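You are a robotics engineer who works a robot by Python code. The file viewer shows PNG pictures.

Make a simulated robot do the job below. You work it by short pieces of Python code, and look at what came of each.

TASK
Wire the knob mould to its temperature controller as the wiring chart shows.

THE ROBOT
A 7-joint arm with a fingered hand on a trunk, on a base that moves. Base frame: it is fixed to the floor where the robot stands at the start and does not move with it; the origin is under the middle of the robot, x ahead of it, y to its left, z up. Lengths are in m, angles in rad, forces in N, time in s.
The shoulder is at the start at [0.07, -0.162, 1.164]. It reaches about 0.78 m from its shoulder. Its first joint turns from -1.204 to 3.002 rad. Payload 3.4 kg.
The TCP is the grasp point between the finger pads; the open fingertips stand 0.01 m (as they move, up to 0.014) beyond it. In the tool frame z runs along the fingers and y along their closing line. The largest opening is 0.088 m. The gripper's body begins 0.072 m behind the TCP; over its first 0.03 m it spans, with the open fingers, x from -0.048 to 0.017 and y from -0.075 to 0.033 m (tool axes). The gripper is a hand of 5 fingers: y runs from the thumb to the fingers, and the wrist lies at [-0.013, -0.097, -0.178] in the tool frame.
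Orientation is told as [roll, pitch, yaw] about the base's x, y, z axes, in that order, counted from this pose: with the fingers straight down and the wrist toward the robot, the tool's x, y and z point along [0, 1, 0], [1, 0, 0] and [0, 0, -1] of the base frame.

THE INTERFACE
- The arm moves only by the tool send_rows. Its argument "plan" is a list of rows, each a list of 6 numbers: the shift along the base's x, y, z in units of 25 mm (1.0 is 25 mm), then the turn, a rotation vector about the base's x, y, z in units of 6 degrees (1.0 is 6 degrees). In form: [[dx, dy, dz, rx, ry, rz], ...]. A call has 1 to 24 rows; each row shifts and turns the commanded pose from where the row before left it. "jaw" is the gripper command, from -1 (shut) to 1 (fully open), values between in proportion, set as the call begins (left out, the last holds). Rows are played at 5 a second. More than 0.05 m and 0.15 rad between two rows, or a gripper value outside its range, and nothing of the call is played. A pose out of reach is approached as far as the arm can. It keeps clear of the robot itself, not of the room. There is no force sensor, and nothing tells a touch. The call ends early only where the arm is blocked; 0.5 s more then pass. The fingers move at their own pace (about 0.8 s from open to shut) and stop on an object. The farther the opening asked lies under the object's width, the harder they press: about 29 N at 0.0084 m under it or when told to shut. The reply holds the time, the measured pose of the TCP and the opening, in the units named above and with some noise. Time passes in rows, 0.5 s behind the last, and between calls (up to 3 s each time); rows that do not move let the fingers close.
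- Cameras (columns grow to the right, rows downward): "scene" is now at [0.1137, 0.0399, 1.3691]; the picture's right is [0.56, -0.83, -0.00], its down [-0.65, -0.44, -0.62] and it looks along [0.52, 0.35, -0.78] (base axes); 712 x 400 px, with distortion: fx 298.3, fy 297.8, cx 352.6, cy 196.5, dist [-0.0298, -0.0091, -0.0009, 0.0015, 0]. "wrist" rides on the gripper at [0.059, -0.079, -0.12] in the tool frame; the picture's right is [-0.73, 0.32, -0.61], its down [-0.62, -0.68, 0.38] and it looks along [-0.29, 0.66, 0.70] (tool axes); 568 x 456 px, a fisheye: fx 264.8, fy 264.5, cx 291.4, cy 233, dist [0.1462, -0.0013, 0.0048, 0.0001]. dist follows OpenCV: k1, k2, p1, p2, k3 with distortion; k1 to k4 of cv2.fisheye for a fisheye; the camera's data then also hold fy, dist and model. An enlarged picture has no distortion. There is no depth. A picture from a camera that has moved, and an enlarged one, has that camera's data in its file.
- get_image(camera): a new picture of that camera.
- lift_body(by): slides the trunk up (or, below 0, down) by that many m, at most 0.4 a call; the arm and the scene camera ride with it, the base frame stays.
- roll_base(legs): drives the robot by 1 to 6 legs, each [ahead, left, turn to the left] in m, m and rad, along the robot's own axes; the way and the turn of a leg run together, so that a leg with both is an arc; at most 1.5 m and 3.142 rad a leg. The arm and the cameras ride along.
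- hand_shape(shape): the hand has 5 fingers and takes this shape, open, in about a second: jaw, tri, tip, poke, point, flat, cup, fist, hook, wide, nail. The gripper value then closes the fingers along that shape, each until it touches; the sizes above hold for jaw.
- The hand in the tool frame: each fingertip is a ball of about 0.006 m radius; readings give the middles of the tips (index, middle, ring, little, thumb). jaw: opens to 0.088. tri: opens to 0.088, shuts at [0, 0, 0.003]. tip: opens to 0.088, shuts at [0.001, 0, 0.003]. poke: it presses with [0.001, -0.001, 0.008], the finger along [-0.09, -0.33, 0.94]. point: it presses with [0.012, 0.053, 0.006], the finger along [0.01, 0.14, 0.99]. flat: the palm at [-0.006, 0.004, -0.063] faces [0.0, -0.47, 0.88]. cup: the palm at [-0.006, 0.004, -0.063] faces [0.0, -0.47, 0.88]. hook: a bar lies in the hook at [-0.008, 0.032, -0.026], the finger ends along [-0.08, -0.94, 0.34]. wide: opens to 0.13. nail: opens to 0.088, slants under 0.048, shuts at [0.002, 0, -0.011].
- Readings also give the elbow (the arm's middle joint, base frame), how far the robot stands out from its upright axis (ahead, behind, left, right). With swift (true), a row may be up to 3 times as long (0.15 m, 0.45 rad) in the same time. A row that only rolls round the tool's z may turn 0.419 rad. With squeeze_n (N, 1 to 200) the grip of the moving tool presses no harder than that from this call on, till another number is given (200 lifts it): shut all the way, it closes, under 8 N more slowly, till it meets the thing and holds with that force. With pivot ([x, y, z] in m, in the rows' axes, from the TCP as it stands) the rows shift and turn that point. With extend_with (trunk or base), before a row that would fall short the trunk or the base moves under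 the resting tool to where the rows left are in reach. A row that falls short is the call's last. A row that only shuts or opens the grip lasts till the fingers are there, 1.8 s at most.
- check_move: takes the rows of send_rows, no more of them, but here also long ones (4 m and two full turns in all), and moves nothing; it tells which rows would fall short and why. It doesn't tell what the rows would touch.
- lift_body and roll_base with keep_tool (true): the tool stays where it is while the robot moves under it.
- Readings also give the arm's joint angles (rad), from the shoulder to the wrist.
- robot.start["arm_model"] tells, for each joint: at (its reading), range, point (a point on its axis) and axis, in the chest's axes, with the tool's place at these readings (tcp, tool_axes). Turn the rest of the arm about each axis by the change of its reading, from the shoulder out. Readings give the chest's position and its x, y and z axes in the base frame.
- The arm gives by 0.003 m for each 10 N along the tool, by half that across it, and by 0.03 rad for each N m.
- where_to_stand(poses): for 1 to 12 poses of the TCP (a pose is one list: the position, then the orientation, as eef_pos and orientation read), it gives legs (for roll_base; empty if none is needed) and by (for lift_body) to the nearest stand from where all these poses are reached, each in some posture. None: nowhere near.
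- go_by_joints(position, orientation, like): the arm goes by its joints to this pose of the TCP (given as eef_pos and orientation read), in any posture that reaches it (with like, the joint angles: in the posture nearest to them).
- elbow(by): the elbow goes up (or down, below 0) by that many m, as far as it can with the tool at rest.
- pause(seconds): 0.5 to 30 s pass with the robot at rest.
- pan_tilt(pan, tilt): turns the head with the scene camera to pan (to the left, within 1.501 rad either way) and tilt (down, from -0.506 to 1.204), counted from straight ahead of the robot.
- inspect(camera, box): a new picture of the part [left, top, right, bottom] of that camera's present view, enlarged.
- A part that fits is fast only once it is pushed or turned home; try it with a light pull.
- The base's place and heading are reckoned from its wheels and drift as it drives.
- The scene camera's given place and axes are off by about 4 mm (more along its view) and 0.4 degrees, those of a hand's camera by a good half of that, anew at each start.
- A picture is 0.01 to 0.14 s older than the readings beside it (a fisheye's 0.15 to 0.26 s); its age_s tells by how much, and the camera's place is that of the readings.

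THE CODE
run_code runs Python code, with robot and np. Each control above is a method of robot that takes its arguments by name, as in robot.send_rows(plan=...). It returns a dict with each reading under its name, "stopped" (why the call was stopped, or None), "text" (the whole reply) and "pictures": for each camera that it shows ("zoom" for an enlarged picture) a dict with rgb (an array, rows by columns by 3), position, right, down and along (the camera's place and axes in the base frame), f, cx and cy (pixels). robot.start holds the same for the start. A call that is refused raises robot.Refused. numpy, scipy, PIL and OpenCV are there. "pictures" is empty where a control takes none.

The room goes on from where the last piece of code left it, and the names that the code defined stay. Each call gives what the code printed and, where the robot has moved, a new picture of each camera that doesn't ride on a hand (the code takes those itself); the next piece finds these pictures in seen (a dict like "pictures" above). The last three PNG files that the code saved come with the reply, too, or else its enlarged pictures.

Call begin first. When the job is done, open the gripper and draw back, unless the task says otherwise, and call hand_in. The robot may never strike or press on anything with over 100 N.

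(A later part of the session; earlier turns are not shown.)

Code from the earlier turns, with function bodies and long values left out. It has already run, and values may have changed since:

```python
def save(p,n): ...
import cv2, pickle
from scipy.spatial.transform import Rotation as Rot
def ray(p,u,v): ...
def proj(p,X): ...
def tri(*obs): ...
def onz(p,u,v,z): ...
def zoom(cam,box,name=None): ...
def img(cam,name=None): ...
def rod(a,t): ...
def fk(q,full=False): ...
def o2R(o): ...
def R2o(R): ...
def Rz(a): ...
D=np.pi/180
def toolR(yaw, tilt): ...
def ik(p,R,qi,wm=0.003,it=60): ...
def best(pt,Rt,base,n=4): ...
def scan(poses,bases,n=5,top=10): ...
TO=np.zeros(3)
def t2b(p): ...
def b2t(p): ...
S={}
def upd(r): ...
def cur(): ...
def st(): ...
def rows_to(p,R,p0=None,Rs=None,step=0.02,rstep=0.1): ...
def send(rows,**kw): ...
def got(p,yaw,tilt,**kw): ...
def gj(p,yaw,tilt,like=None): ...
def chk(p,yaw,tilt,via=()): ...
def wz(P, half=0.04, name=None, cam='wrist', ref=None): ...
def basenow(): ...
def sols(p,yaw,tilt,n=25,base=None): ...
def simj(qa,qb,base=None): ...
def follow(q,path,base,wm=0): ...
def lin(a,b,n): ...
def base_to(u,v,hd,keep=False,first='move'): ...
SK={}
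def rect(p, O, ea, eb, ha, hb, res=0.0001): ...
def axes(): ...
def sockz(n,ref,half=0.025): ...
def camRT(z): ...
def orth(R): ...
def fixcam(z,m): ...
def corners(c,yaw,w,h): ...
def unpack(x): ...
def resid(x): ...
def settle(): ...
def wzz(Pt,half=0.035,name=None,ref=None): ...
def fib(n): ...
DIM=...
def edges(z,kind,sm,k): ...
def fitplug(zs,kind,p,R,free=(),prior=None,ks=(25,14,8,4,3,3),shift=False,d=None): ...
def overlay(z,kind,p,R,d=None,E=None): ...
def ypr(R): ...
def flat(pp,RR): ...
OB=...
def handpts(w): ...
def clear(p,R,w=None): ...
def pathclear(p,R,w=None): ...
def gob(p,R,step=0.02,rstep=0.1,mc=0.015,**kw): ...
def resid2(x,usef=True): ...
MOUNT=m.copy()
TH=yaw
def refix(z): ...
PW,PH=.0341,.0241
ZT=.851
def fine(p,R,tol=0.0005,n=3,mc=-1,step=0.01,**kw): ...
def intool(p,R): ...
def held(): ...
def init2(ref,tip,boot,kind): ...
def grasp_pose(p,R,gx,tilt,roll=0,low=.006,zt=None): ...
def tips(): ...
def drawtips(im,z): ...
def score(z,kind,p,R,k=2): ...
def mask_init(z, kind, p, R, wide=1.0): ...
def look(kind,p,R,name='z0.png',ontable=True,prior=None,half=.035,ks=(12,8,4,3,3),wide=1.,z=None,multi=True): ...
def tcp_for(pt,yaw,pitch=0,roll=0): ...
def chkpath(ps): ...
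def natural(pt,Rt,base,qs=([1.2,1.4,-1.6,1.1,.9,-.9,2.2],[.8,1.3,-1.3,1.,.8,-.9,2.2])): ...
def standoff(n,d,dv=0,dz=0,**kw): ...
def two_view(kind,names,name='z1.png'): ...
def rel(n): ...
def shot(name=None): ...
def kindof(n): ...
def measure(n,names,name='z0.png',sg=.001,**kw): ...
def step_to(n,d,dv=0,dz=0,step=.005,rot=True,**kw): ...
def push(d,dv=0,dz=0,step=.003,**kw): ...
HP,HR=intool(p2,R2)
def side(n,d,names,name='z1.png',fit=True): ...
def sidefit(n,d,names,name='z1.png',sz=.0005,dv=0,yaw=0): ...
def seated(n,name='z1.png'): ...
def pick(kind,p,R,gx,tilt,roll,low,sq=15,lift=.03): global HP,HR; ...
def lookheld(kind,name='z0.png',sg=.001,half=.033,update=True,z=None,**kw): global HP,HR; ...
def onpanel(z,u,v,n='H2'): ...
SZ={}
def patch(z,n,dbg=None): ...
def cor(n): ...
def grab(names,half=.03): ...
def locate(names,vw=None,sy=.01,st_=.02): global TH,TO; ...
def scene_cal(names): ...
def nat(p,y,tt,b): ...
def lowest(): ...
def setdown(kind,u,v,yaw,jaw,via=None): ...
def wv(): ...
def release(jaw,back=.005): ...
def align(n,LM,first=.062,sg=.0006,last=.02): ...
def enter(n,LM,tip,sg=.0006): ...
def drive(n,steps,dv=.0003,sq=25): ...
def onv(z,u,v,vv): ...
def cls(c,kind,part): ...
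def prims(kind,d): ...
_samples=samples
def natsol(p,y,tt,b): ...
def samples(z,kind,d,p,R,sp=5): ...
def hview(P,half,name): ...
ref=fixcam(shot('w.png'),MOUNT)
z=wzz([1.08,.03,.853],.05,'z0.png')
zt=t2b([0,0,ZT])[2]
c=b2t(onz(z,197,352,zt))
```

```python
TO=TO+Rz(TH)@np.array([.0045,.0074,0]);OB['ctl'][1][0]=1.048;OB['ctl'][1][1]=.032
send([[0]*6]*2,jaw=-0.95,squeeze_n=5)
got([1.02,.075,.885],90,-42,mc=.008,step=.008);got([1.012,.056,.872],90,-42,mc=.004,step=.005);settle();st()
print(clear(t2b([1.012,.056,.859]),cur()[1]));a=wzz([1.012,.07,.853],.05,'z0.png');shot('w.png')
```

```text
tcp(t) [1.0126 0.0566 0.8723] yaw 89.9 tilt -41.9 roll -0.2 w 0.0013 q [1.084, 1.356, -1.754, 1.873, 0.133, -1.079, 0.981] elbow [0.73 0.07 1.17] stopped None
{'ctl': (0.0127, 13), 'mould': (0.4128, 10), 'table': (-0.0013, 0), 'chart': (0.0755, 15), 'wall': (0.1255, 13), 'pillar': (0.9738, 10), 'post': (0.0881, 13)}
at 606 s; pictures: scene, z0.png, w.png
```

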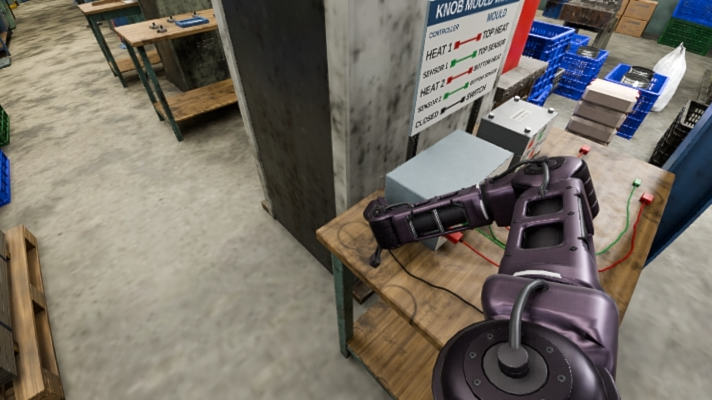

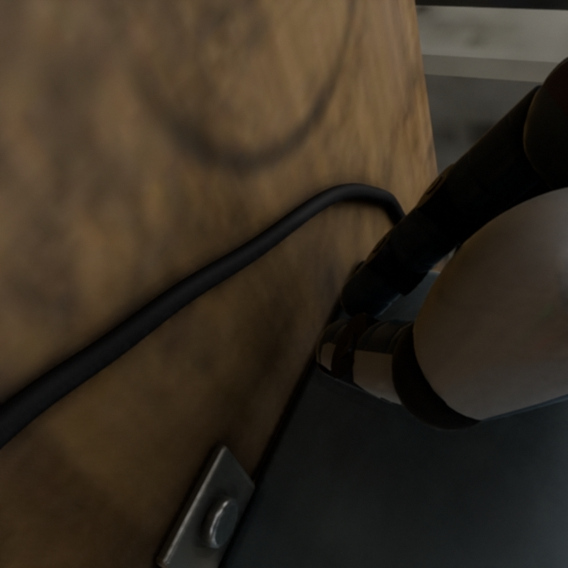

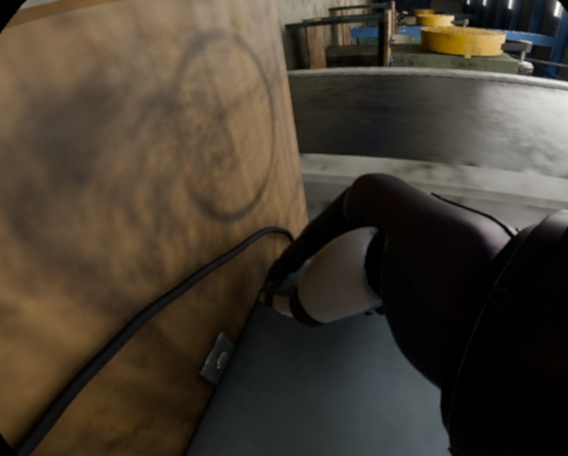

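```python
got([1.012,.057,.8592],90,-42,mc=-1,step=.004);settle();st()
got([1.022,.12,.8592],92,-38,mc=-1,step=.004);settle();st();shot('z0.png')
got([1.035,.18,.8592],95,-32,mc=-1,step=.004);settle();st();shot('z1.png')
```

```text
tcp(t) [1.0108 0.0557 0.8608] yaw 89.9 tilt -41.9 roll -0.2 w 0.0013 q [1.058, 1.337, -1.759, 1.847, 0.106, -1.07, 1.014] elbow [0.74 0.07 1.16] stopped None
tcp(t) [1.0213 0.1186 0.86  ] yaw 91.7 tilt -38.3 roll 0.1 w 0.0027 q [1.047, 1.255, -1.721, 1.946, 0.14, -1.185, 1.028] elbow [0.75 0.08 1.15] stopped None
tcp(t) [1.0352 0.1786 0.861 ] yaw 95.3 tilt -31.7 roll 0.3 w 0.0031 q [1.103, 1.18, -1.742, 1.993, 0.211, -1.182, 1.051] elbow [0.78 0.09 1.15] stopped None
at 617 s; pictures: scene, z0.png, z1.png
```

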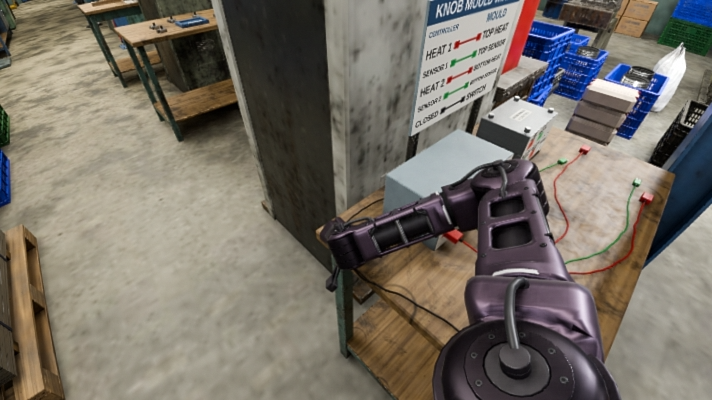

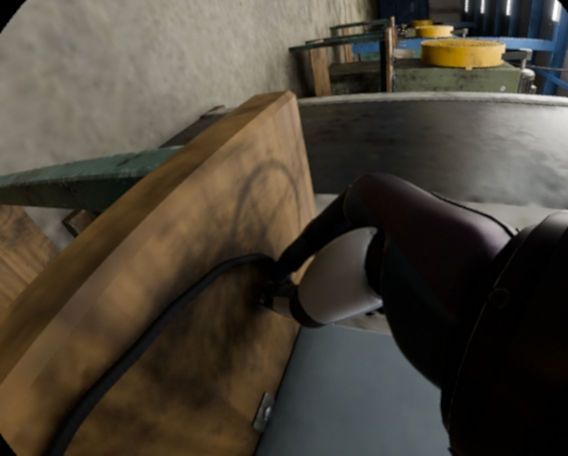

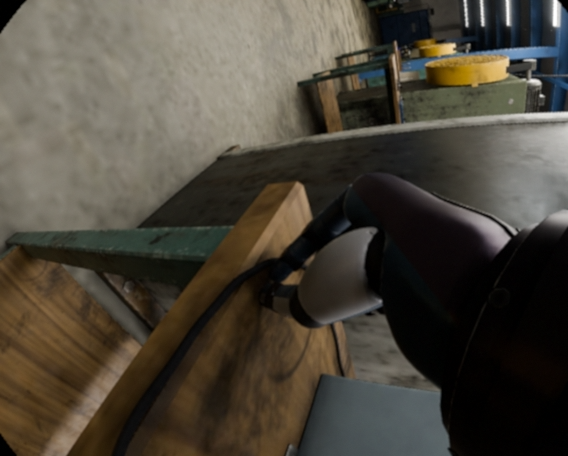

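```python
got([1.03,.15,.861],95,-32,mc=-1,step=.004)
got([1.02,.14,.90],95,-32,mc=-1,step=.008)
got([.98,.10,1.06],80,0);got([.90,-.02,1.12],50,15);settle();st()
hz=hview([1.0,.1,.86],.17,'z0.png');shot('w.png')
```

```text
tcp(t) [ 0.9001 -0.0205  1.1188] yaw 50.3 tilt 14.8 roll -0.2 w 0.0018 q [1.557, 1.991, -1.297, 1.822, 1.501, -1.152, 0.625] elbow [0.55 0.07 1.22] stopped None
at 626 s; pictures: scene, z0.png, w.png
```

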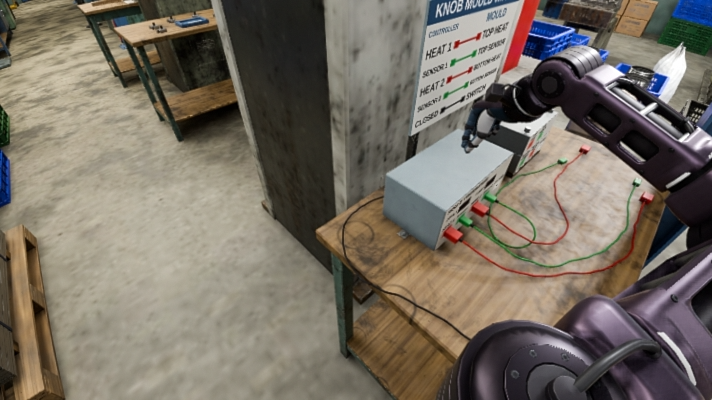

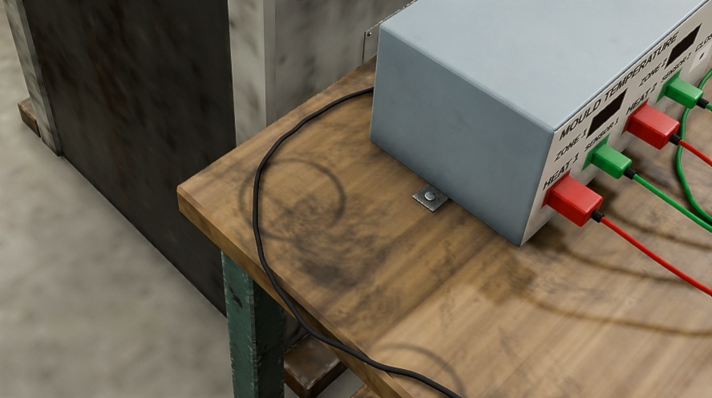

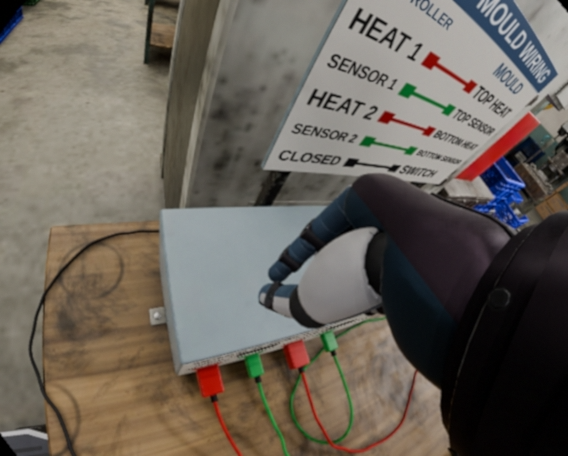

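```python
ref=fixcam(shot(),MOUNT);zt=t2b([0,0,ZT])[2]
print('corner',b2t(onz(ref,160,208,zt+.135)),b2t(onz(ref,179,375,zt+.135)))
for uv in [(157,231),(125,233),(95,243),(70,262),(48,289),(35,320),(30,350),(42,385),(58,415),(72,452)]: print(uv,b2t(onz(ref,*uv,zt+.002)))
got([.98,.10,1.06],80,0)
got([1.10,.10,.96],90,-35,mc=.012);settle();st();shot('w.png');z=wzz([1.09,-.03,.855],.07,'z0.png')
```

```text
corner [1.0541 0.0321 0.986 ] [0.8724 0.033  0.986 ]
(157, 231) [1.1059 0.0324 0.853 ]
(125, 233) [1.1049 0.0828 0.853 ]
(95, 243) [1.0896 0.1277 0.853 ]
(70, 262) [1.0601 0.1624 0.853 ]
(48, 289) [1.0209 0.1904 0.853 ]
(35, 320) [0.9788 0.2052 0.853 ]
(30, 350) [0.9403 0.2102 0.853 ]
(42, 385) [0.8959 0.1955 0.853 ]
(58, 415) [0.8585 0.1784 0.853 ]
(72, 452) [0.8144 0.1669 0.853 ]
tcp(t) [1.0997 0.1026 0.96  ] yaw 89.9 tilt -34.8 roll -0.2 w 0.0018 q [1.356, 1.223, -1.634, 1.789, 0.548, -1.157, 0.675] elbow [0.77 0.08 1.18] stopped None
at 631 s; pictures: scene, w.png, z0.png
```

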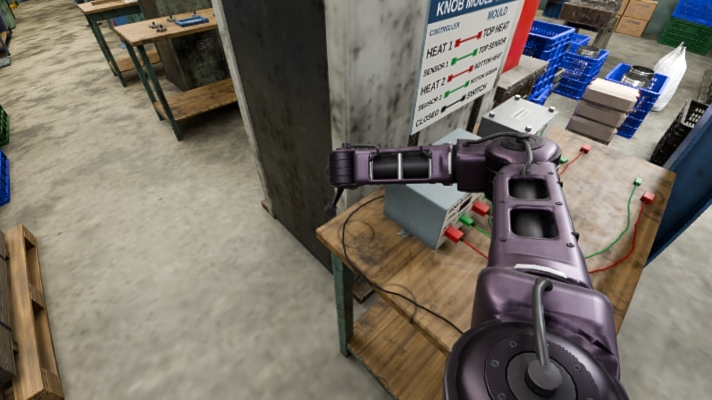

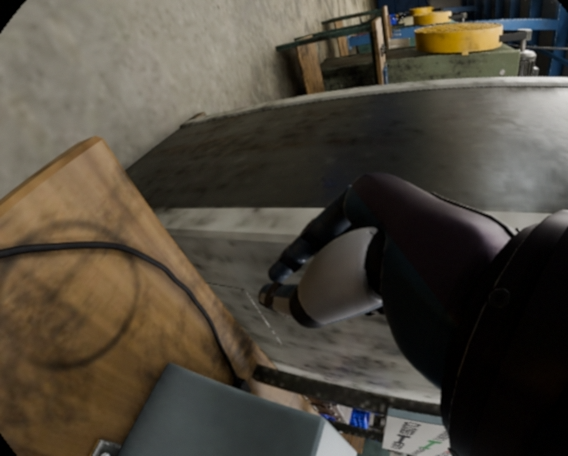

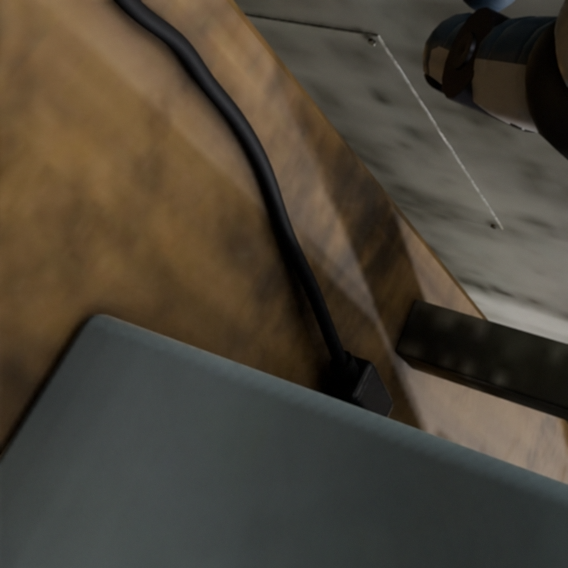

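```python
print('boot',b2t(onz(z,340,355,zt+.007)),'post',b2t(onz(z,397,350,zt)),b2t(onz(z,414,301,zt)))
def coarse(names,cam='scene'):
    # shift of the table frame from big-window blob search
    global TO
    U,V,Z=axes();ref=img(cam);o=[]
    for n in names:
        zz=wz(t2b(SK[n]),.09 if cam=='scene' else .06,cam=cam,ref=ref)
        zz=fixcam(zz,MOUNT if cam=='wrist' else np.array([0,-.0025,-.001,.005,0,-.001]))
        im,X=rect(zz,t2b(SK[n]),-V,-Z,.065,.05,5e-4);f=im.astype(np.float32);w0,h0=SZ.get(n,(PW,PH))
        if n[0]=='Z': m=(f.max(2)<45)&(f.max(2)>0)
        elif n[0]=='H' or n[1]=='H': m=(f[...,0]-f[...,1])/(f[...,0]+10)>.5
        else: m=(f[...,1]-f[...,0])/(f[...,1]+10)>.3
        cs,_=cv2.findContours(cv2.morphologyEx(m.astype(np.uint8),cv2.MORPH_OPEN,np.ones((7,7),np.uint8)),cv2.RETR_EXTERNAL,cv2.CHAIN_APPROX_NONE);b=[]
        for c in cs:
            x,y,w,h=cv2.boundingRect(c)
            if abs(w*5e-4/w0-1)<.25 and abs(h*5e-4/h0-1)<.3: b.append(X[y+h//2,x+w//2])
        if b:
            P_=min(b,key=lambda q:np.linalg.norm(q-t2b(SK[n])));uv=proj(zz,P_)[0];o.append(onz(zz,*uv,t2b(SK[n])[2])-t2b(SK[n]));print(n,(Rz(-TH)@o[-1]*1000).round(1))
    if o: TO=TO+np.median(o,0)
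got([.98,.12,1.06],80,0);got([.82,.10,1.12],60,15)
upd(robot.hand_shape(shape='tri'));send([[0]*6]*2,jaw=-0.3)
base_to(.08,.53,45);st()
base_to(.08,.12,45);st()
upd(robot.pan_tilt(pan=-40*D,tilt=0.8))
```

```text
boot [ 1.0772 -0.074   0.858 ] post [ 1.094  -0.1246  0.851 ] [ 1.1116 -0.1225  0.851 ]
base [0.0873 0.5285] 45.1 None
tcp(t) [0.5592 0.4074 1.12  ] yaw 105.7 tilt 15.0 roll -0.2 w 0.0313 q [1.571, 2.316, -1.197, 2.33, 1.672, -1.169, 0.665] elbow [0.3  0.16 1.21] stopped None
base [0.0806 0.1311] 45.6 None
tcp(t) [0.5516 0.0031 1.1195] yaw 105.9 tilt 15.1 roll 0.0 w 0.0313 q [1.567, 2.311, -1.194, 2.334, 1.669, -1.169, 0.674] elbow [ 0.29 -0.24  1.21] stopped None
at 647 s; pictures: scene
```

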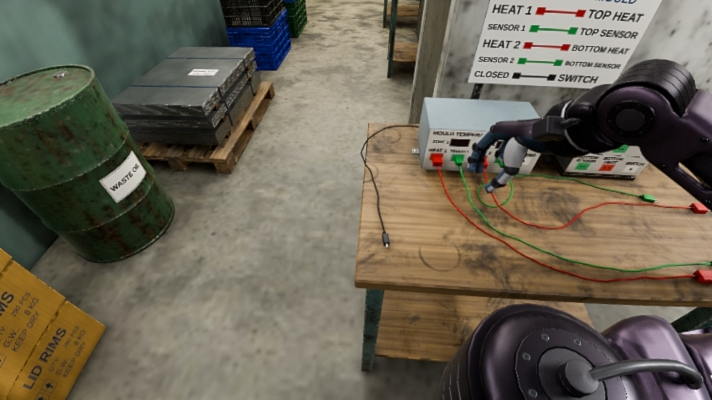

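```python
ref=fixcam(img('scene'),np.array([0,-.0025,-.001,.005,0,-.001]))
got([.68,-.02,1.0],50,25);settle();st();coarse(['Z1','Z2'],'wrist');locate(['Z1','Z2','CL'],sy=.03);locate(['Z1','Z2','CL'],sy=.03)
p1,R1_=init2(ref,(387.5,248),(384.5,231),'k')
gp,gR=grasp_pose(p1,R1_,.0155,20,4,.0056)
if chkpath([(gp+[0,0,.07],gR),(gp,gR)]):
    gob(gp+[0,0,.07],gR);settle();st();shot('w.png')
    p1,R1_,z=look('k',p1,R1_,half=.05,wide=1.6)
```

```text
tcp(t) [ 0.6805 -0.0205  0.9999] yaw 50.1 tilt 25.2 roll 0.2 w 0.0313 q [1.552, 2.025, -1.705, 2.178, 0.742, -1.176, 1.998] elbow [ 0.37 -0.22  1.19] stopped None
Z1 [6.5 2.  0. ]
Z2 [8.8 1.9 0. ]
located ['Z1', 'Z2', 'CL'] shift mm [0.22 0.34 0.39] yaw 1.02 rms 0.43
located ['Z1', 'Z2', 'CL'] shift mm [ 0.   -0.01 -0.01] yaw 0.0 rms 0.38
len 0.0484113406145623 [0.5904 0.1312 0.8584] [-171.8    0.     0. ]
tip heights [10.2  5.6  7.6]
every row is in reach

tcp(t) [0.6154 0.1355 0.931 ] yaw -172.0 tilt 19.5 roll 3.9 w 0.0313 q [1.56, 1.431, -2.011, 1.4, 2.519, -1.129, -1.272] elbow [ 0.5  -0.09  1.2 ] stopped None
plug [0.5997 0.1319 0.8589] [-169.5    0.2    0.7] [49] 0.6 [ 0.24  0.41  0.97 25.61 27.87 14.11]
at 658 s; pictures: scene, w.png, z0.png
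```

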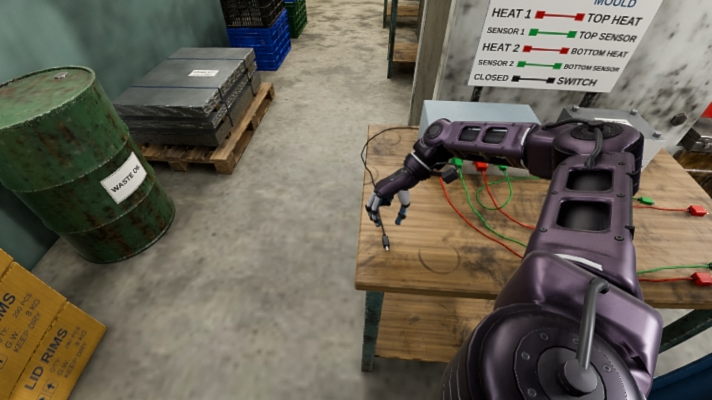

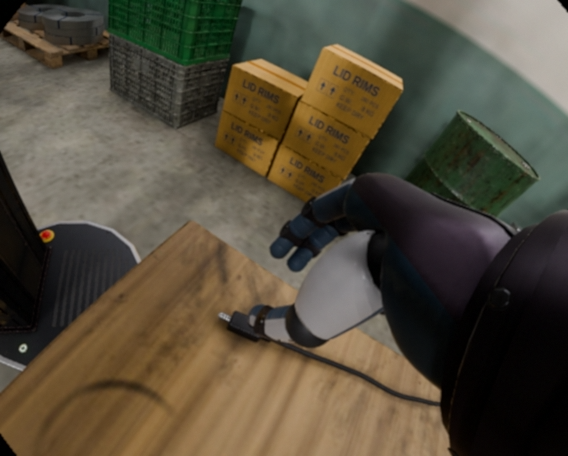

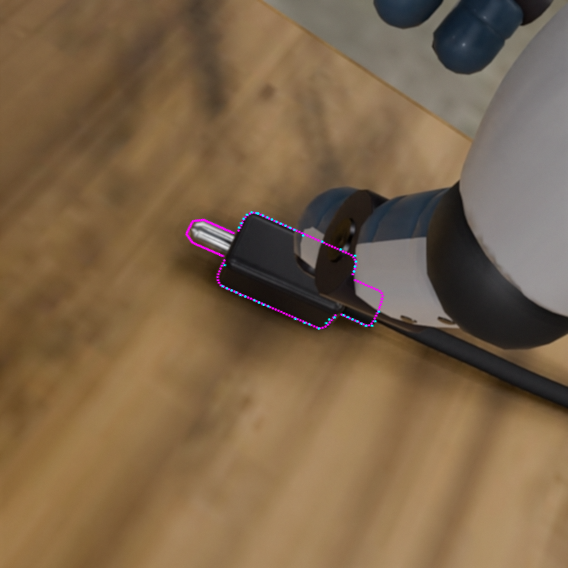

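```python
pick('k',p1,R1_,.015,13,3.5,.0056,sq=18,lift=.025)
upd(robot.pan_tilt(pan=-30*D,tilt=0.75))
def pull(pt,yaw,name):
    pp,RR=tcp_for(pt,yaw)
    if not chkpath([(pp,RR)]): return False
    gob(pp,RR,step=.006,rstep=.035);settle();st();lookheld('k',None,update=False,multi=False);hview([1.0,.09,.86],.13,name);return S['width']>.005
pull([.54,.16,.92],150,'z0.png') and pull([.48,.19,.95],130,'z1.png')
```

```text
tip heights [8.6 5.6 7. ]
plug [0.6002 0.1327 0.8588] [-170.1    0.6   -0.3] [78] 0.54 [ 0.25  0.4   0.74 24.74 27.14 17.5 ]
tip heights [8.6 5.6 7. ]
tcp(t) [0.6162 0.1341 0.8618] yaw -169.7 tilt 13.0 roll 3.6 w 0.0316 q [1.36, 1.37, -2.012, 1.358, 2.613, -0.932, -1.527] elbow [ 0.51 -0.08  1.18] stopped None
0.0084 [ 0.0069  0.0087  0.0034 -0.0077  0.0105  0.0029 -0.0003 -0.0113  0.0023]
plug [0.6011 0.1324 0.8588] [-163.5    0.3   -0.2] [45] 0.78 [ 0.29  0.46  0.77 27.44 27.57 19.97]
grip in plug [-14.4   1.1   1.1]
plug [0.5996 0.1311 0.8806] [-167.9    6.9   -0.9] [49] 0.86 [ 0.35  0.55  0.98 55.46 55.17 33.3 ]
 slip mm [0.   0.76 1.65] deg(plug axes) [-0.4  6.6 -4.3] grip in plug [-15.    0.9   0.9]
0.0084
every row is in reach

tcp(t) [0.5553 0.1493 0.9219] yaw 147.6 tilt 20.1 roll 1.9 w 0.009 q [1.299, 1.749, -1.838, 2.054, 1.874, -0.394, -0.182] elbow [ 0.44 -0.17  1.21] stopped None
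plug [0.5422 0.1581 0.919 ] [146.5  -0.4  -1.6] [28] 0.64 [ 0.23  0.72  1.19 81.53 65.14 43.69]
 slip mm [0.3  0.99 0.19] deg(plug axes) [-2.1 -0.3 -3.5] grip in plug [-13.6   1.5   2. ]
would fall short: row 2 (row 2: joint 4 at its end (1 is at the shoulder); short by 0.003 m and 0.017 rad; the last pose is in reach with the trunk moved by 0.05 m; with extend_with the robot looks for a place from which the rows are in reach)
at 672 s; pictures: scene, z1.png, z2.png, z0.png
```

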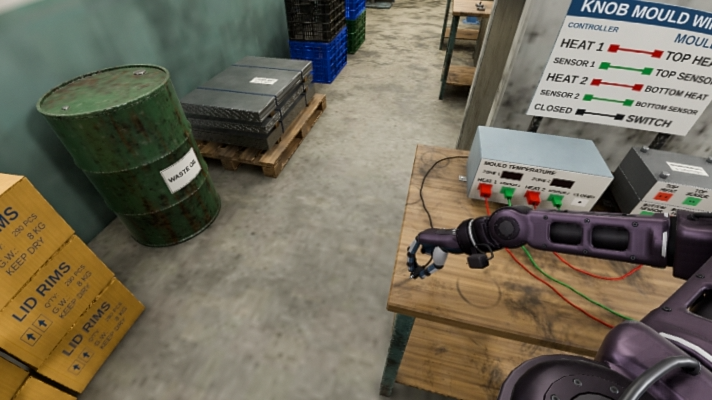

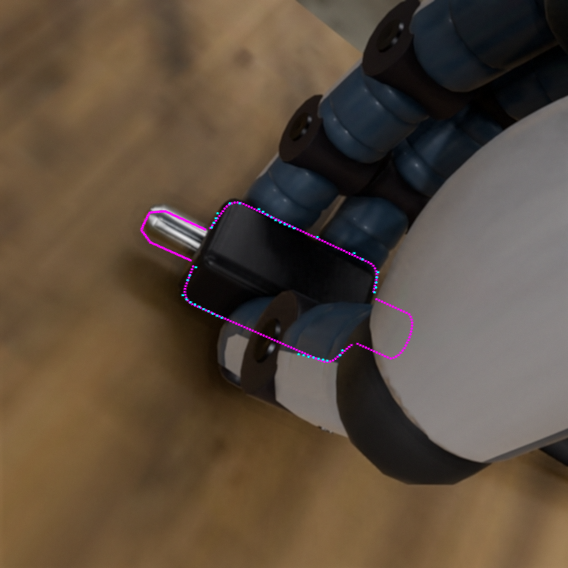

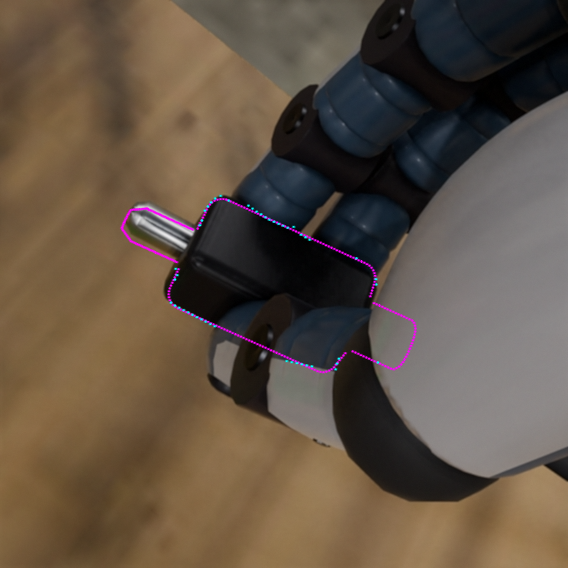

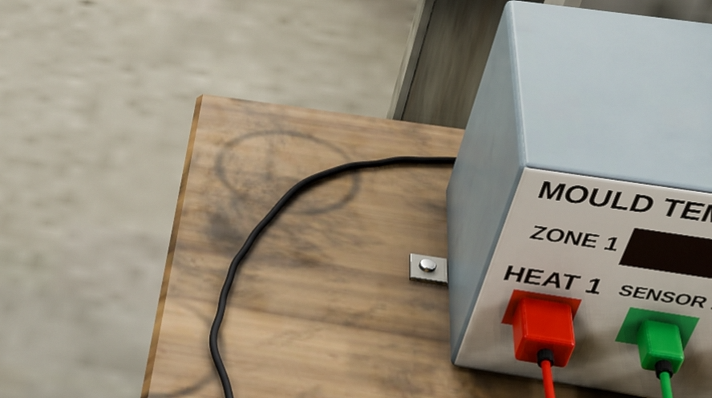

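```python
base_to(-.14,.13,45,keep=True);st()
pull([.48,.19,.95],130,'z0.png') and pull([.42,.21,.97],130,'z1.png') and pull([.37,.22,.99],130,'z2.png')
```

```text
base [-0.1421  0.1273] 44.3 None
tcp(t) [0.555  0.1499 0.922 ] yaw 147.2 tilt 19.8 roll 1.8 w 0.0086 q [1.286, 1.148, -1.714, 0.752, 2.601, -0.963, -0.935] elbow [ 0.31 -0.03  1.17] stopped None
every row is in reach

tcp(t) [0.4909 0.1775 0.9532] yaw 127.6 tilt 20.1 roll 2.6 w 0.0086 q [1.548, 1.473, -1.909, 1.609, 1.785, -0.463, 0.199] elbow [ 0.28 -0.12  1.2 ] stopped None
plug [0.4804 0.1893 0.9512] [129.9  -9.3   4. ] [33] 0.49 [ 0.23  0.63  1.   77.89 58.85 36.79]
 slip mm [ 0.67 -0.62 -2.25] deg(plug axes) [ 4.1 -9.3  0.2] grip in plug [-15.1   0.8   1.6]
every row is in reach

tcp(t) [0.4296 0.1985 0.9751] yaw 127.8 tilt 20.1 roll 2.7 w 0.0086 q [1.574, 1.56, -1.869, 1.923, 1.346, -0.538, 0.684] elbow [ 0.26 -0.14  1.21] stopped None
plug [0.4203 0.2094 0.9749] [130.3  -9.1   2.6] [38] 0.75 [ 0.24  0.67  1.1  76.38 60.51 40.13]
 slip mm [ 0.64 -0.6  -2.41] deg(plug axes) [ 2.8 -9.1  0.4] grip in plug [-15.    0.4   1.4]
every row is in reach

tcp(t) [0.3789 0.2079 0.9933] yaw 127.6 tilt 20.2 roll 2.2 w 0.0086 q [1.583, 1.618, -1.826, 2.152, 1.143, -0.648, 0.946] elbow [ 0.25 -0.15  1.21] stopped None
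plug [0.3692 0.2195 0.9919] [129.3  -9.8   4.4] [36] 0.5 [ 0.21  0.6   0.96 79.02 57.83 35.11]
 slip mm [ 0.64 -0.47 -2.36] deg(plug axes) [ 4.  -9.5 -0.3] grip in plug [-15.    0.3   1.5]
at 687 s; pictures: scene, z0.png, z1.png, z2.png
```

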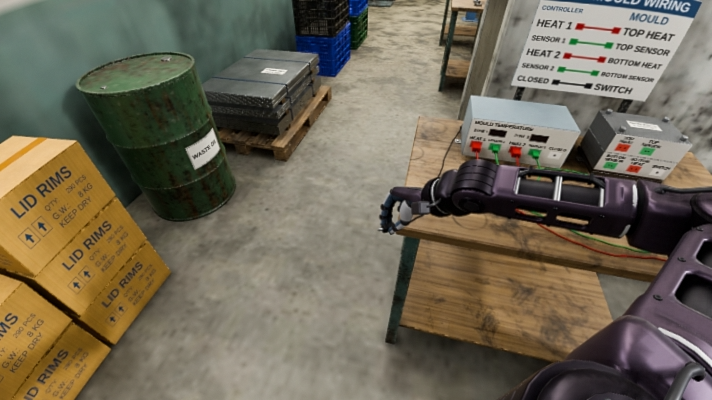

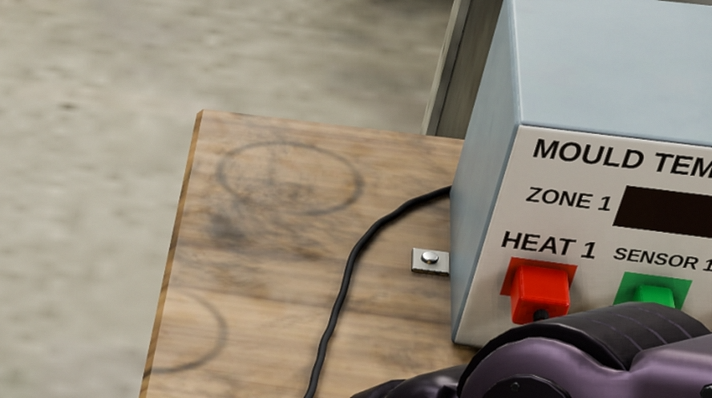

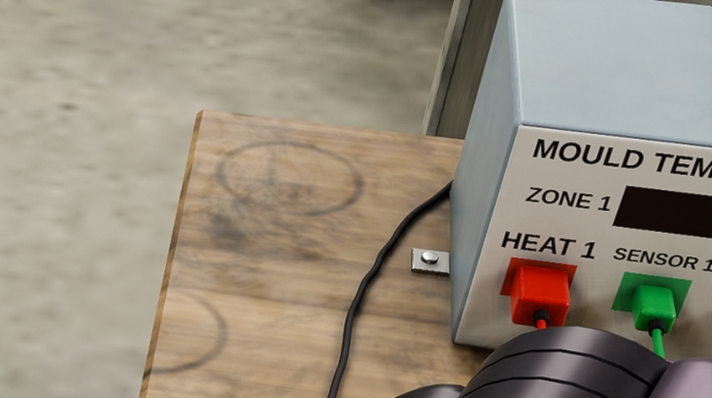

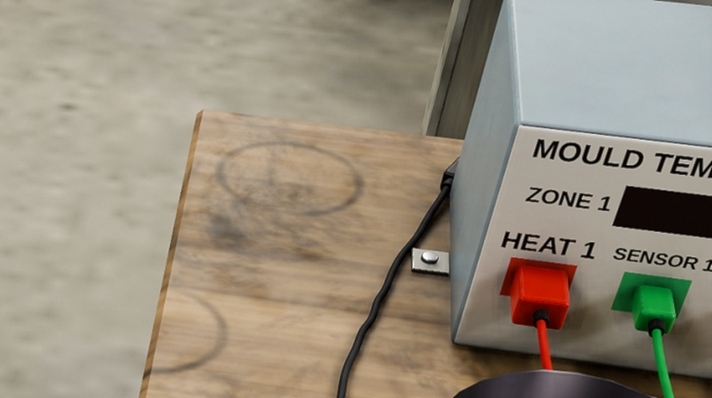

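```python
base_to(-.33,.22,45,keep=True);st()
pull([.36,.30,1.02],130,'z0.png') and pull([.32,.34,1.05],130,'z1.png') and pull([.28,.35,1.08],130,'z2.png')
```

```text
base [-0.3298  0.2198] 45.0 None
tcp(t) [0.3785 0.2071 0.9926] yaw 127.5 tilt 20.0 roll 2.3 w 0.0081 q [1.475, 1.429, -1.7, 1.148, 2.204, -0.766, -0.332] elbow [ 0.1  -0.01  1.2 ] stopped None
every row is in reach

tcp(t) [0.3696 0.2873 1.0254] yaw 127.3 tilt 19.9 roll 2.8 w 0.0088 q [1.571, 1.332, -1.688, 1.269, 1.941, -0.754, 0.016] elbow [0.11 0.02 1.21] stopped None
plug [0.3599 0.2999 1.022 ] [130.1  -4.2   4.9] [24] 0.78 [  0.38   1.07   1.62 122.19  83.05  65.43]
 slip mm [ 1.   -0.7  -0.92] deg(plug axes) [ 5.2 -4.5  0.5] grip in plug [-16.8   0.3   0.9]
every row is in reach

tcp(t) [0.3284 0.3271 1.0527] yaw 127.7 tilt 20.0 roll 2.2 w 0.0082 q [1.649, 1.346, -1.677, 1.497, 1.719, -0.792, 0.332] elbow [0.11 0.01 1.22] stopped None
plug [0.3193 0.3374 1.0487] [125.4   1.5   6.8] [52] 0.73 [  0.37   0.58   1.08 111.09  51.55  37.69]
 slip mm [-1.17 -0.06  0.82] deg(plug axes) [ 6.4  1.4 -4.9] grip in plug [-14.9   0.6   1.6]
every row is in reach

tcp(t) [0.2904 0.34   1.0837] yaw 127.7 tilt 20.0 roll 2.7 w 0.0091 q [1.712, 1.393, -1.642, 1.703, 1.576, -0.871, 0.555] elbow [0.11 0.   1.23] stopped None
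plug [0.2819 0.3516 1.0791] [123.3  -0.4   6.6] [48] 0.7 [  0.36   0.58   1.03 109.43  57.88  35.42]
 slip mm [-1.25  0.72  0.12] deg(plug axes) [ 6.7 -0.7 -6.8] grip in plug [-15.2   0.5   1.6]
at 703 s; pictures: scene, z0.png, z1.png, z2.png
```

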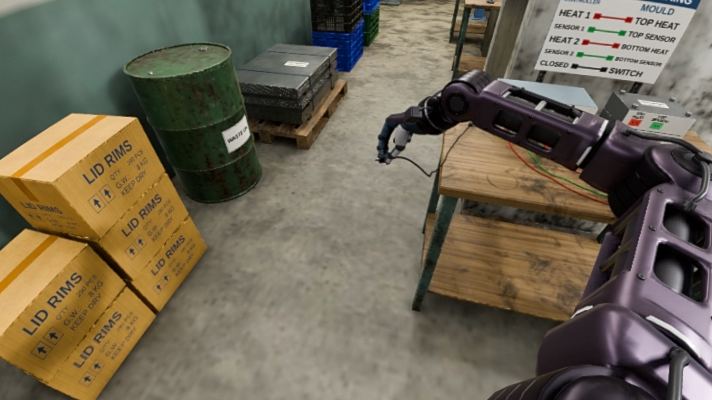

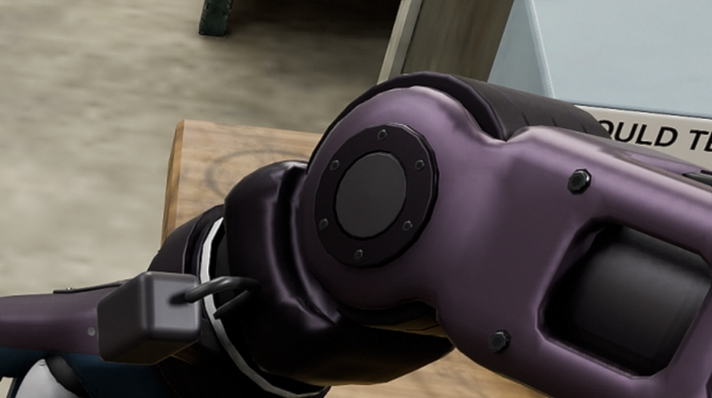

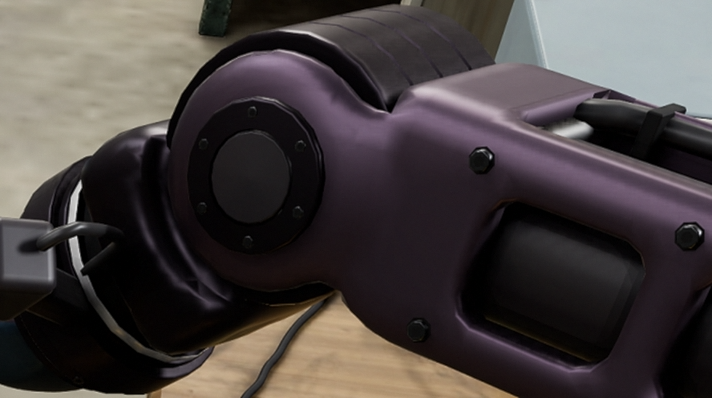

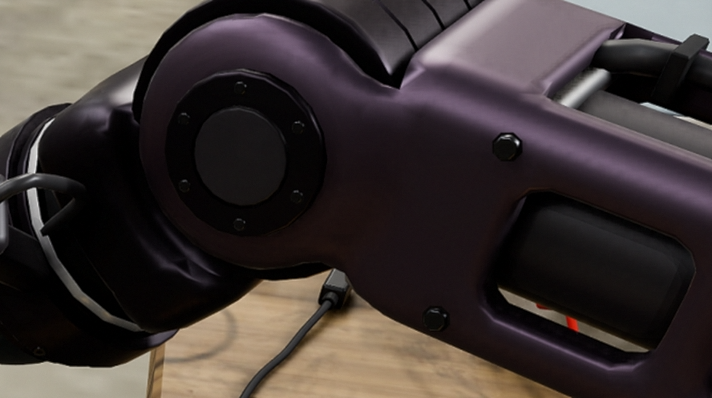

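```python
upd(robot.lift_body(by=.2,keep_tool=True));st()
upd(robot.pan_tilt(pan=-40*D,tilt=0.7))
def carry(pt,yaw,step=.008):
    pp,RR=tcp_for(pt,yaw)
    if not chkpath([(pp,RR)]): return False
    gob(pp,RR,step=step,rstep=.04);settle();st();return S['width']>.005
carry([.30,.28,1.19],120) and carry([.29,.10,1.22],100)
hview([.8,.08,.86],.2,'z0.png');
```

```text
tcp(t) [0.2909 0.3394 1.0823] yaw 127.6 tilt 20.0 roll 2.6 w 0.0079 q [1.37, 1.248, -1.93, 1.52, 1.477, -0.255, 0.576] elbow [0.12 0.04 1.38] stopped None
every row is in reach

tcp(t) [0.3056 0.2656 1.1946] yaw 117.7 tilt 20.2 roll 2.8 w 0.0073 q [1.553, 1.552, -1.768, 1.733, 1.433, -0.593, 0.658] elbow [ 0.08 -0.04  1.41] stopped None
every row is in reach

tcp(t) [0.2907 0.0852 1.2244] yaw 97.7 tilt 20.0 roll 2.6 w 0.0082 q [1.548, 2.007, -1.642, 1.845, 1.468, -0.719, 0.639] elbow [-0.03 -0.12  1.41] stopped None
at 718 s; pictures: scene, z0.png
```

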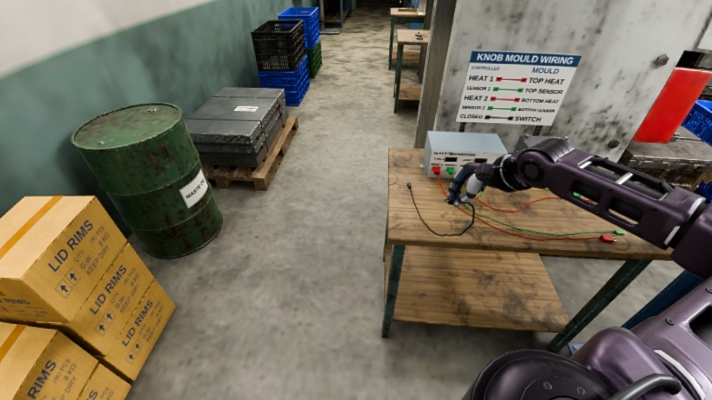

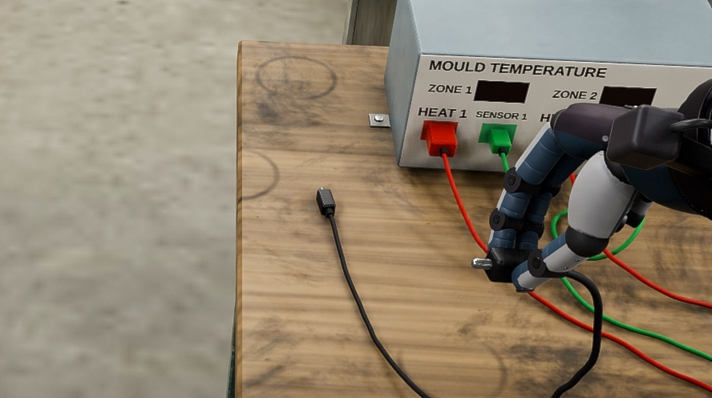

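```python
carry([.36,-.10,1.19],70)
base_to(-.20,.20,42);base_to(-.08,.19,40);st()
carry([.66,-.20,1.10],45)
upd(robot.lift_body(by=-.2,keep_tool=True));st()
carry([.72,-.22,1.02],25)
base_to(.20,.19,40,keep=True);st()
upd(robot.pan_tilt(pan=-35*D,tilt=0.75))
coarse(['Z1','Z2'],'wrist');locate(['Z1','Z2','CL'],sy=.03);locate(['Z1','Z2','CL'],sy=.03);shot('w.png');save(zoom('wrist',[200,215,320,335]),'z0.png')
```

```text
every row is in reach

tcp(t) [ 0.354  -0.1161  1.194 ] yaw 67.6 tilt 19.4 roll 2.6 w 0.0081 q [1.529, 1.988, -1.766, 1.269, 1.595, -0.593, 0.59] elbow [-0.03 -0.12  1.41] stopped None
base [-0.1999  0.1985] 42.0 None
base [-0.0786  0.1907] 39.9 None
tcp(t) [ 0.572  -0.2011  1.1937] yaw 62.6 tilt 19.7 roll 2.6 w 0.0081 q [1.531, 1.988, -1.768, 1.265, 1.6, -0.59, 0.586] elbow [ 0.19 -0.18  1.41] stopped None
every row is in reach

tcp(t) [ 0.6502 -0.2121  1.1033] yaw 42.8 tilt 19.7 roll 2.5 w 0.0076 q [1.325, 1.496, -2.199, 0.716, 1.95, -0.284, 0.942] elbow [ 0.31 -0.1   1.38] stopped None
tcp(t) [ 0.6491 -0.211   1.1054] yaw 42.8 tilt 19.8 roll 2.5 w 0.0076 q [1.782, 1.691, -1.478, 0.93, 1.105, -1.077, 0.885] elbow [ 0.27 -0.13  1.21] stopped None
would fall short: row 3 (row 3: the arm is stretched; short by 0.02 m and 0.07 rad; no clear posture reaches the last pose from here; it does with the base 0.0 m ahead and -0.1 to the left; with extend_with the robot looks for a place from which the rows are in reach)

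base [0.1579 0.1952] 40.1 None
tcp(t) [ 0.6476 -0.212   1.104 ] yaw 42.7 tilt 19.9 roll 2.5 w 0.0076 q [1.749, 2.503, -1.368, 1.984, 1.148, -1.264, 1.091] elbow [ 0.27 -0.19  1.17] stopped None
Z1 [-0.5  1.3  0. ]
Z2 [-0.   0.5  0. ]
located ['Z1', 'Z2', 'CL'] shift mm [-1.05  0.09  1.09] yaw 0.08 rms 0.62
located ['Z1', 'Z2', 'CL'] shift mm [-0.02  0.    0.05] yaw -0.03 rms 0.55
at 745 s; pictures: scene, w.png, z0.png
```

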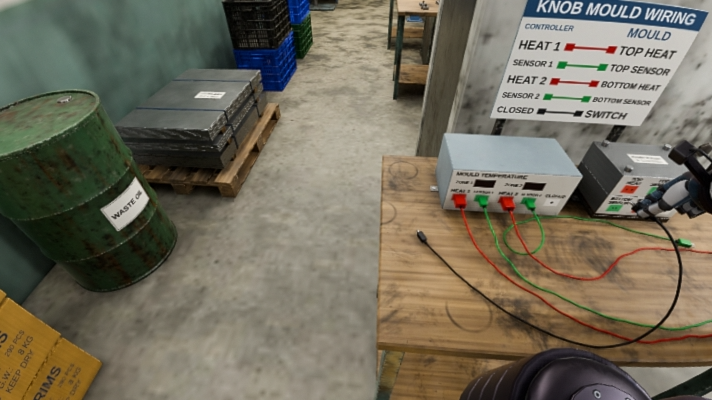

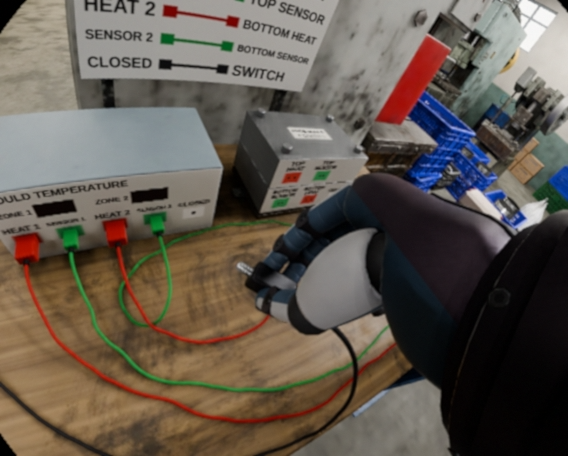

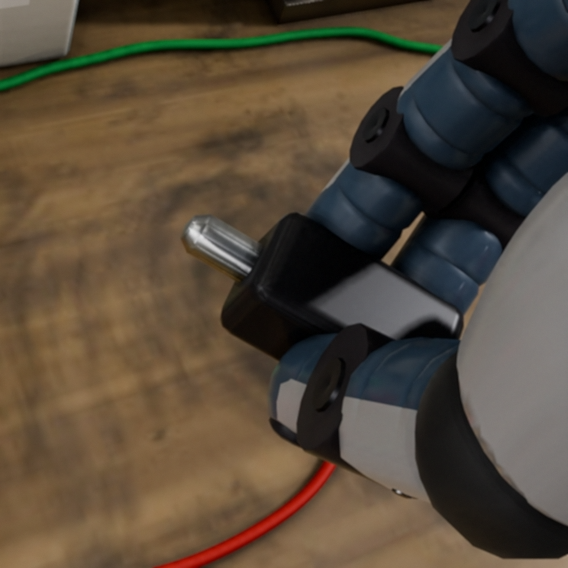

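```python
_cls3=cls
def cls(c,kind,part):
    if kind=='k' and part in('body','boot'):
        mx=np.max(c,-1);return (mx<150)&(c[...,0]-c[...,2]<6+.12*mx)&(c[...,2]-c[...,0]<4+.09*mx)&(np.abs(c[...,1]-c[...,0])<5+.08*mx)
    return _cls3(c,kind,part)
INHAND=True
def samples(z,kind,d,p,R,sp=5):
    if kind!='k' or sp==3: return _samples(z,kind,d,p,R,sp)
    s=_samples(z,kind,d,p,R,3.01);Q=prims(kind,d)[0][1];o=[]
    wrist=np.linalg.norm(p-z['position'])<.3
    for x in s:
        if x[6]=='pin': continue
        if INHAND and wrist:
            if x[6]=='boot': continue
            q=Q[x[1]]*(1-x[3])+Q[x[2]]*x[3]
            if q[1]>-.002 and q[0]<-.007: continue
        o.append(x)
    return o
DIM['k'].update(pw=.005)
HR=HR@Rot.from_euler('Y',-7*D).as_matrix()
lookheld('k','z0.png',sg=.0015);lookheld('k','z0.png',sg=.001,multi=False)
carry([.76,-.235,.97],15)
base_to(.205,.19,40,keep=True)
carry([.79,-.24,.935],0);locate(['Z1','Z2','CL']);lookheld('k','z1.png',sg=.001);rel('CL');shot('w.png')
chkpath([standoff('CL',-.01)])
```

```text
plug [ 0.6601 -0.2037  1.1006] [40. -3. -4.] [69] 0.61 [  0.74   0.3    0.99  61.4  115.29  27.81]
 slip mm [ 0.09  1.07 -0.29] deg(plug axes) [-4.3  4.  -5. ] grip in plug [-14.7   1.6   1.9]
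plug [ 0.66   -0.2037  1.1009] [40.2 -3.5 -5.6] [69] 0.51 [  0.86   0.47   1.44  60.88 131.24  43.12]
 slip mm [ 0.09 -0.12 -0.3 ] deg(plug axes) [-1.7 -0.5  0.2] grip in plug [-14.7   1.4   1.8]
every row is in reach

tcp(t) [ 0.7454 -0.2387  0.9719] yaw 17.7 tilt 16.6 roll -3.3 w 0.0078 q [1.714, 2.103, -1.836, 1.562, 0.887, -1.143, 1.716] elbow [ 0.4  -0.19  1.19] stopped None
base [0.2036 0.183 ] 40.0 None
every row is in reach

tcp(t) [ 0.7763 -0.2395  0.9385] yaw 2.9 tilt 16.6 roll -3.1 w 0.0086 q [1.66, 2.044, -1.969, 1.587, 0.829, -1.21, 2.121] elbow [ 0.46 -0.19  1.19] stopped None
located ['CL'] shift mm [-0.76  1.9   1.02] yaw 0.07 rms 0.31
plug [ 0.7917 -0.2421  0.9344] [ 1.6 -1.   1.1] [58] 0.64 [  0.32   0.85   1.57 116.23 100.1   45.92]
 slip mm [ 0.62 -0.   -0.38] deg(plug axes) [ 1.3 -0.9  1.5] grip in plug [-14.6   1.1   1.6]
  rel mm: tip [-76.   -1.6  33.2] face [-86.   -1.9  33. ] ypr [ 1.6 -1.   1.1] w 0.0086
every row is in reach
at 755 s; pictures: scene, z0.png, z1.png, w.png
```

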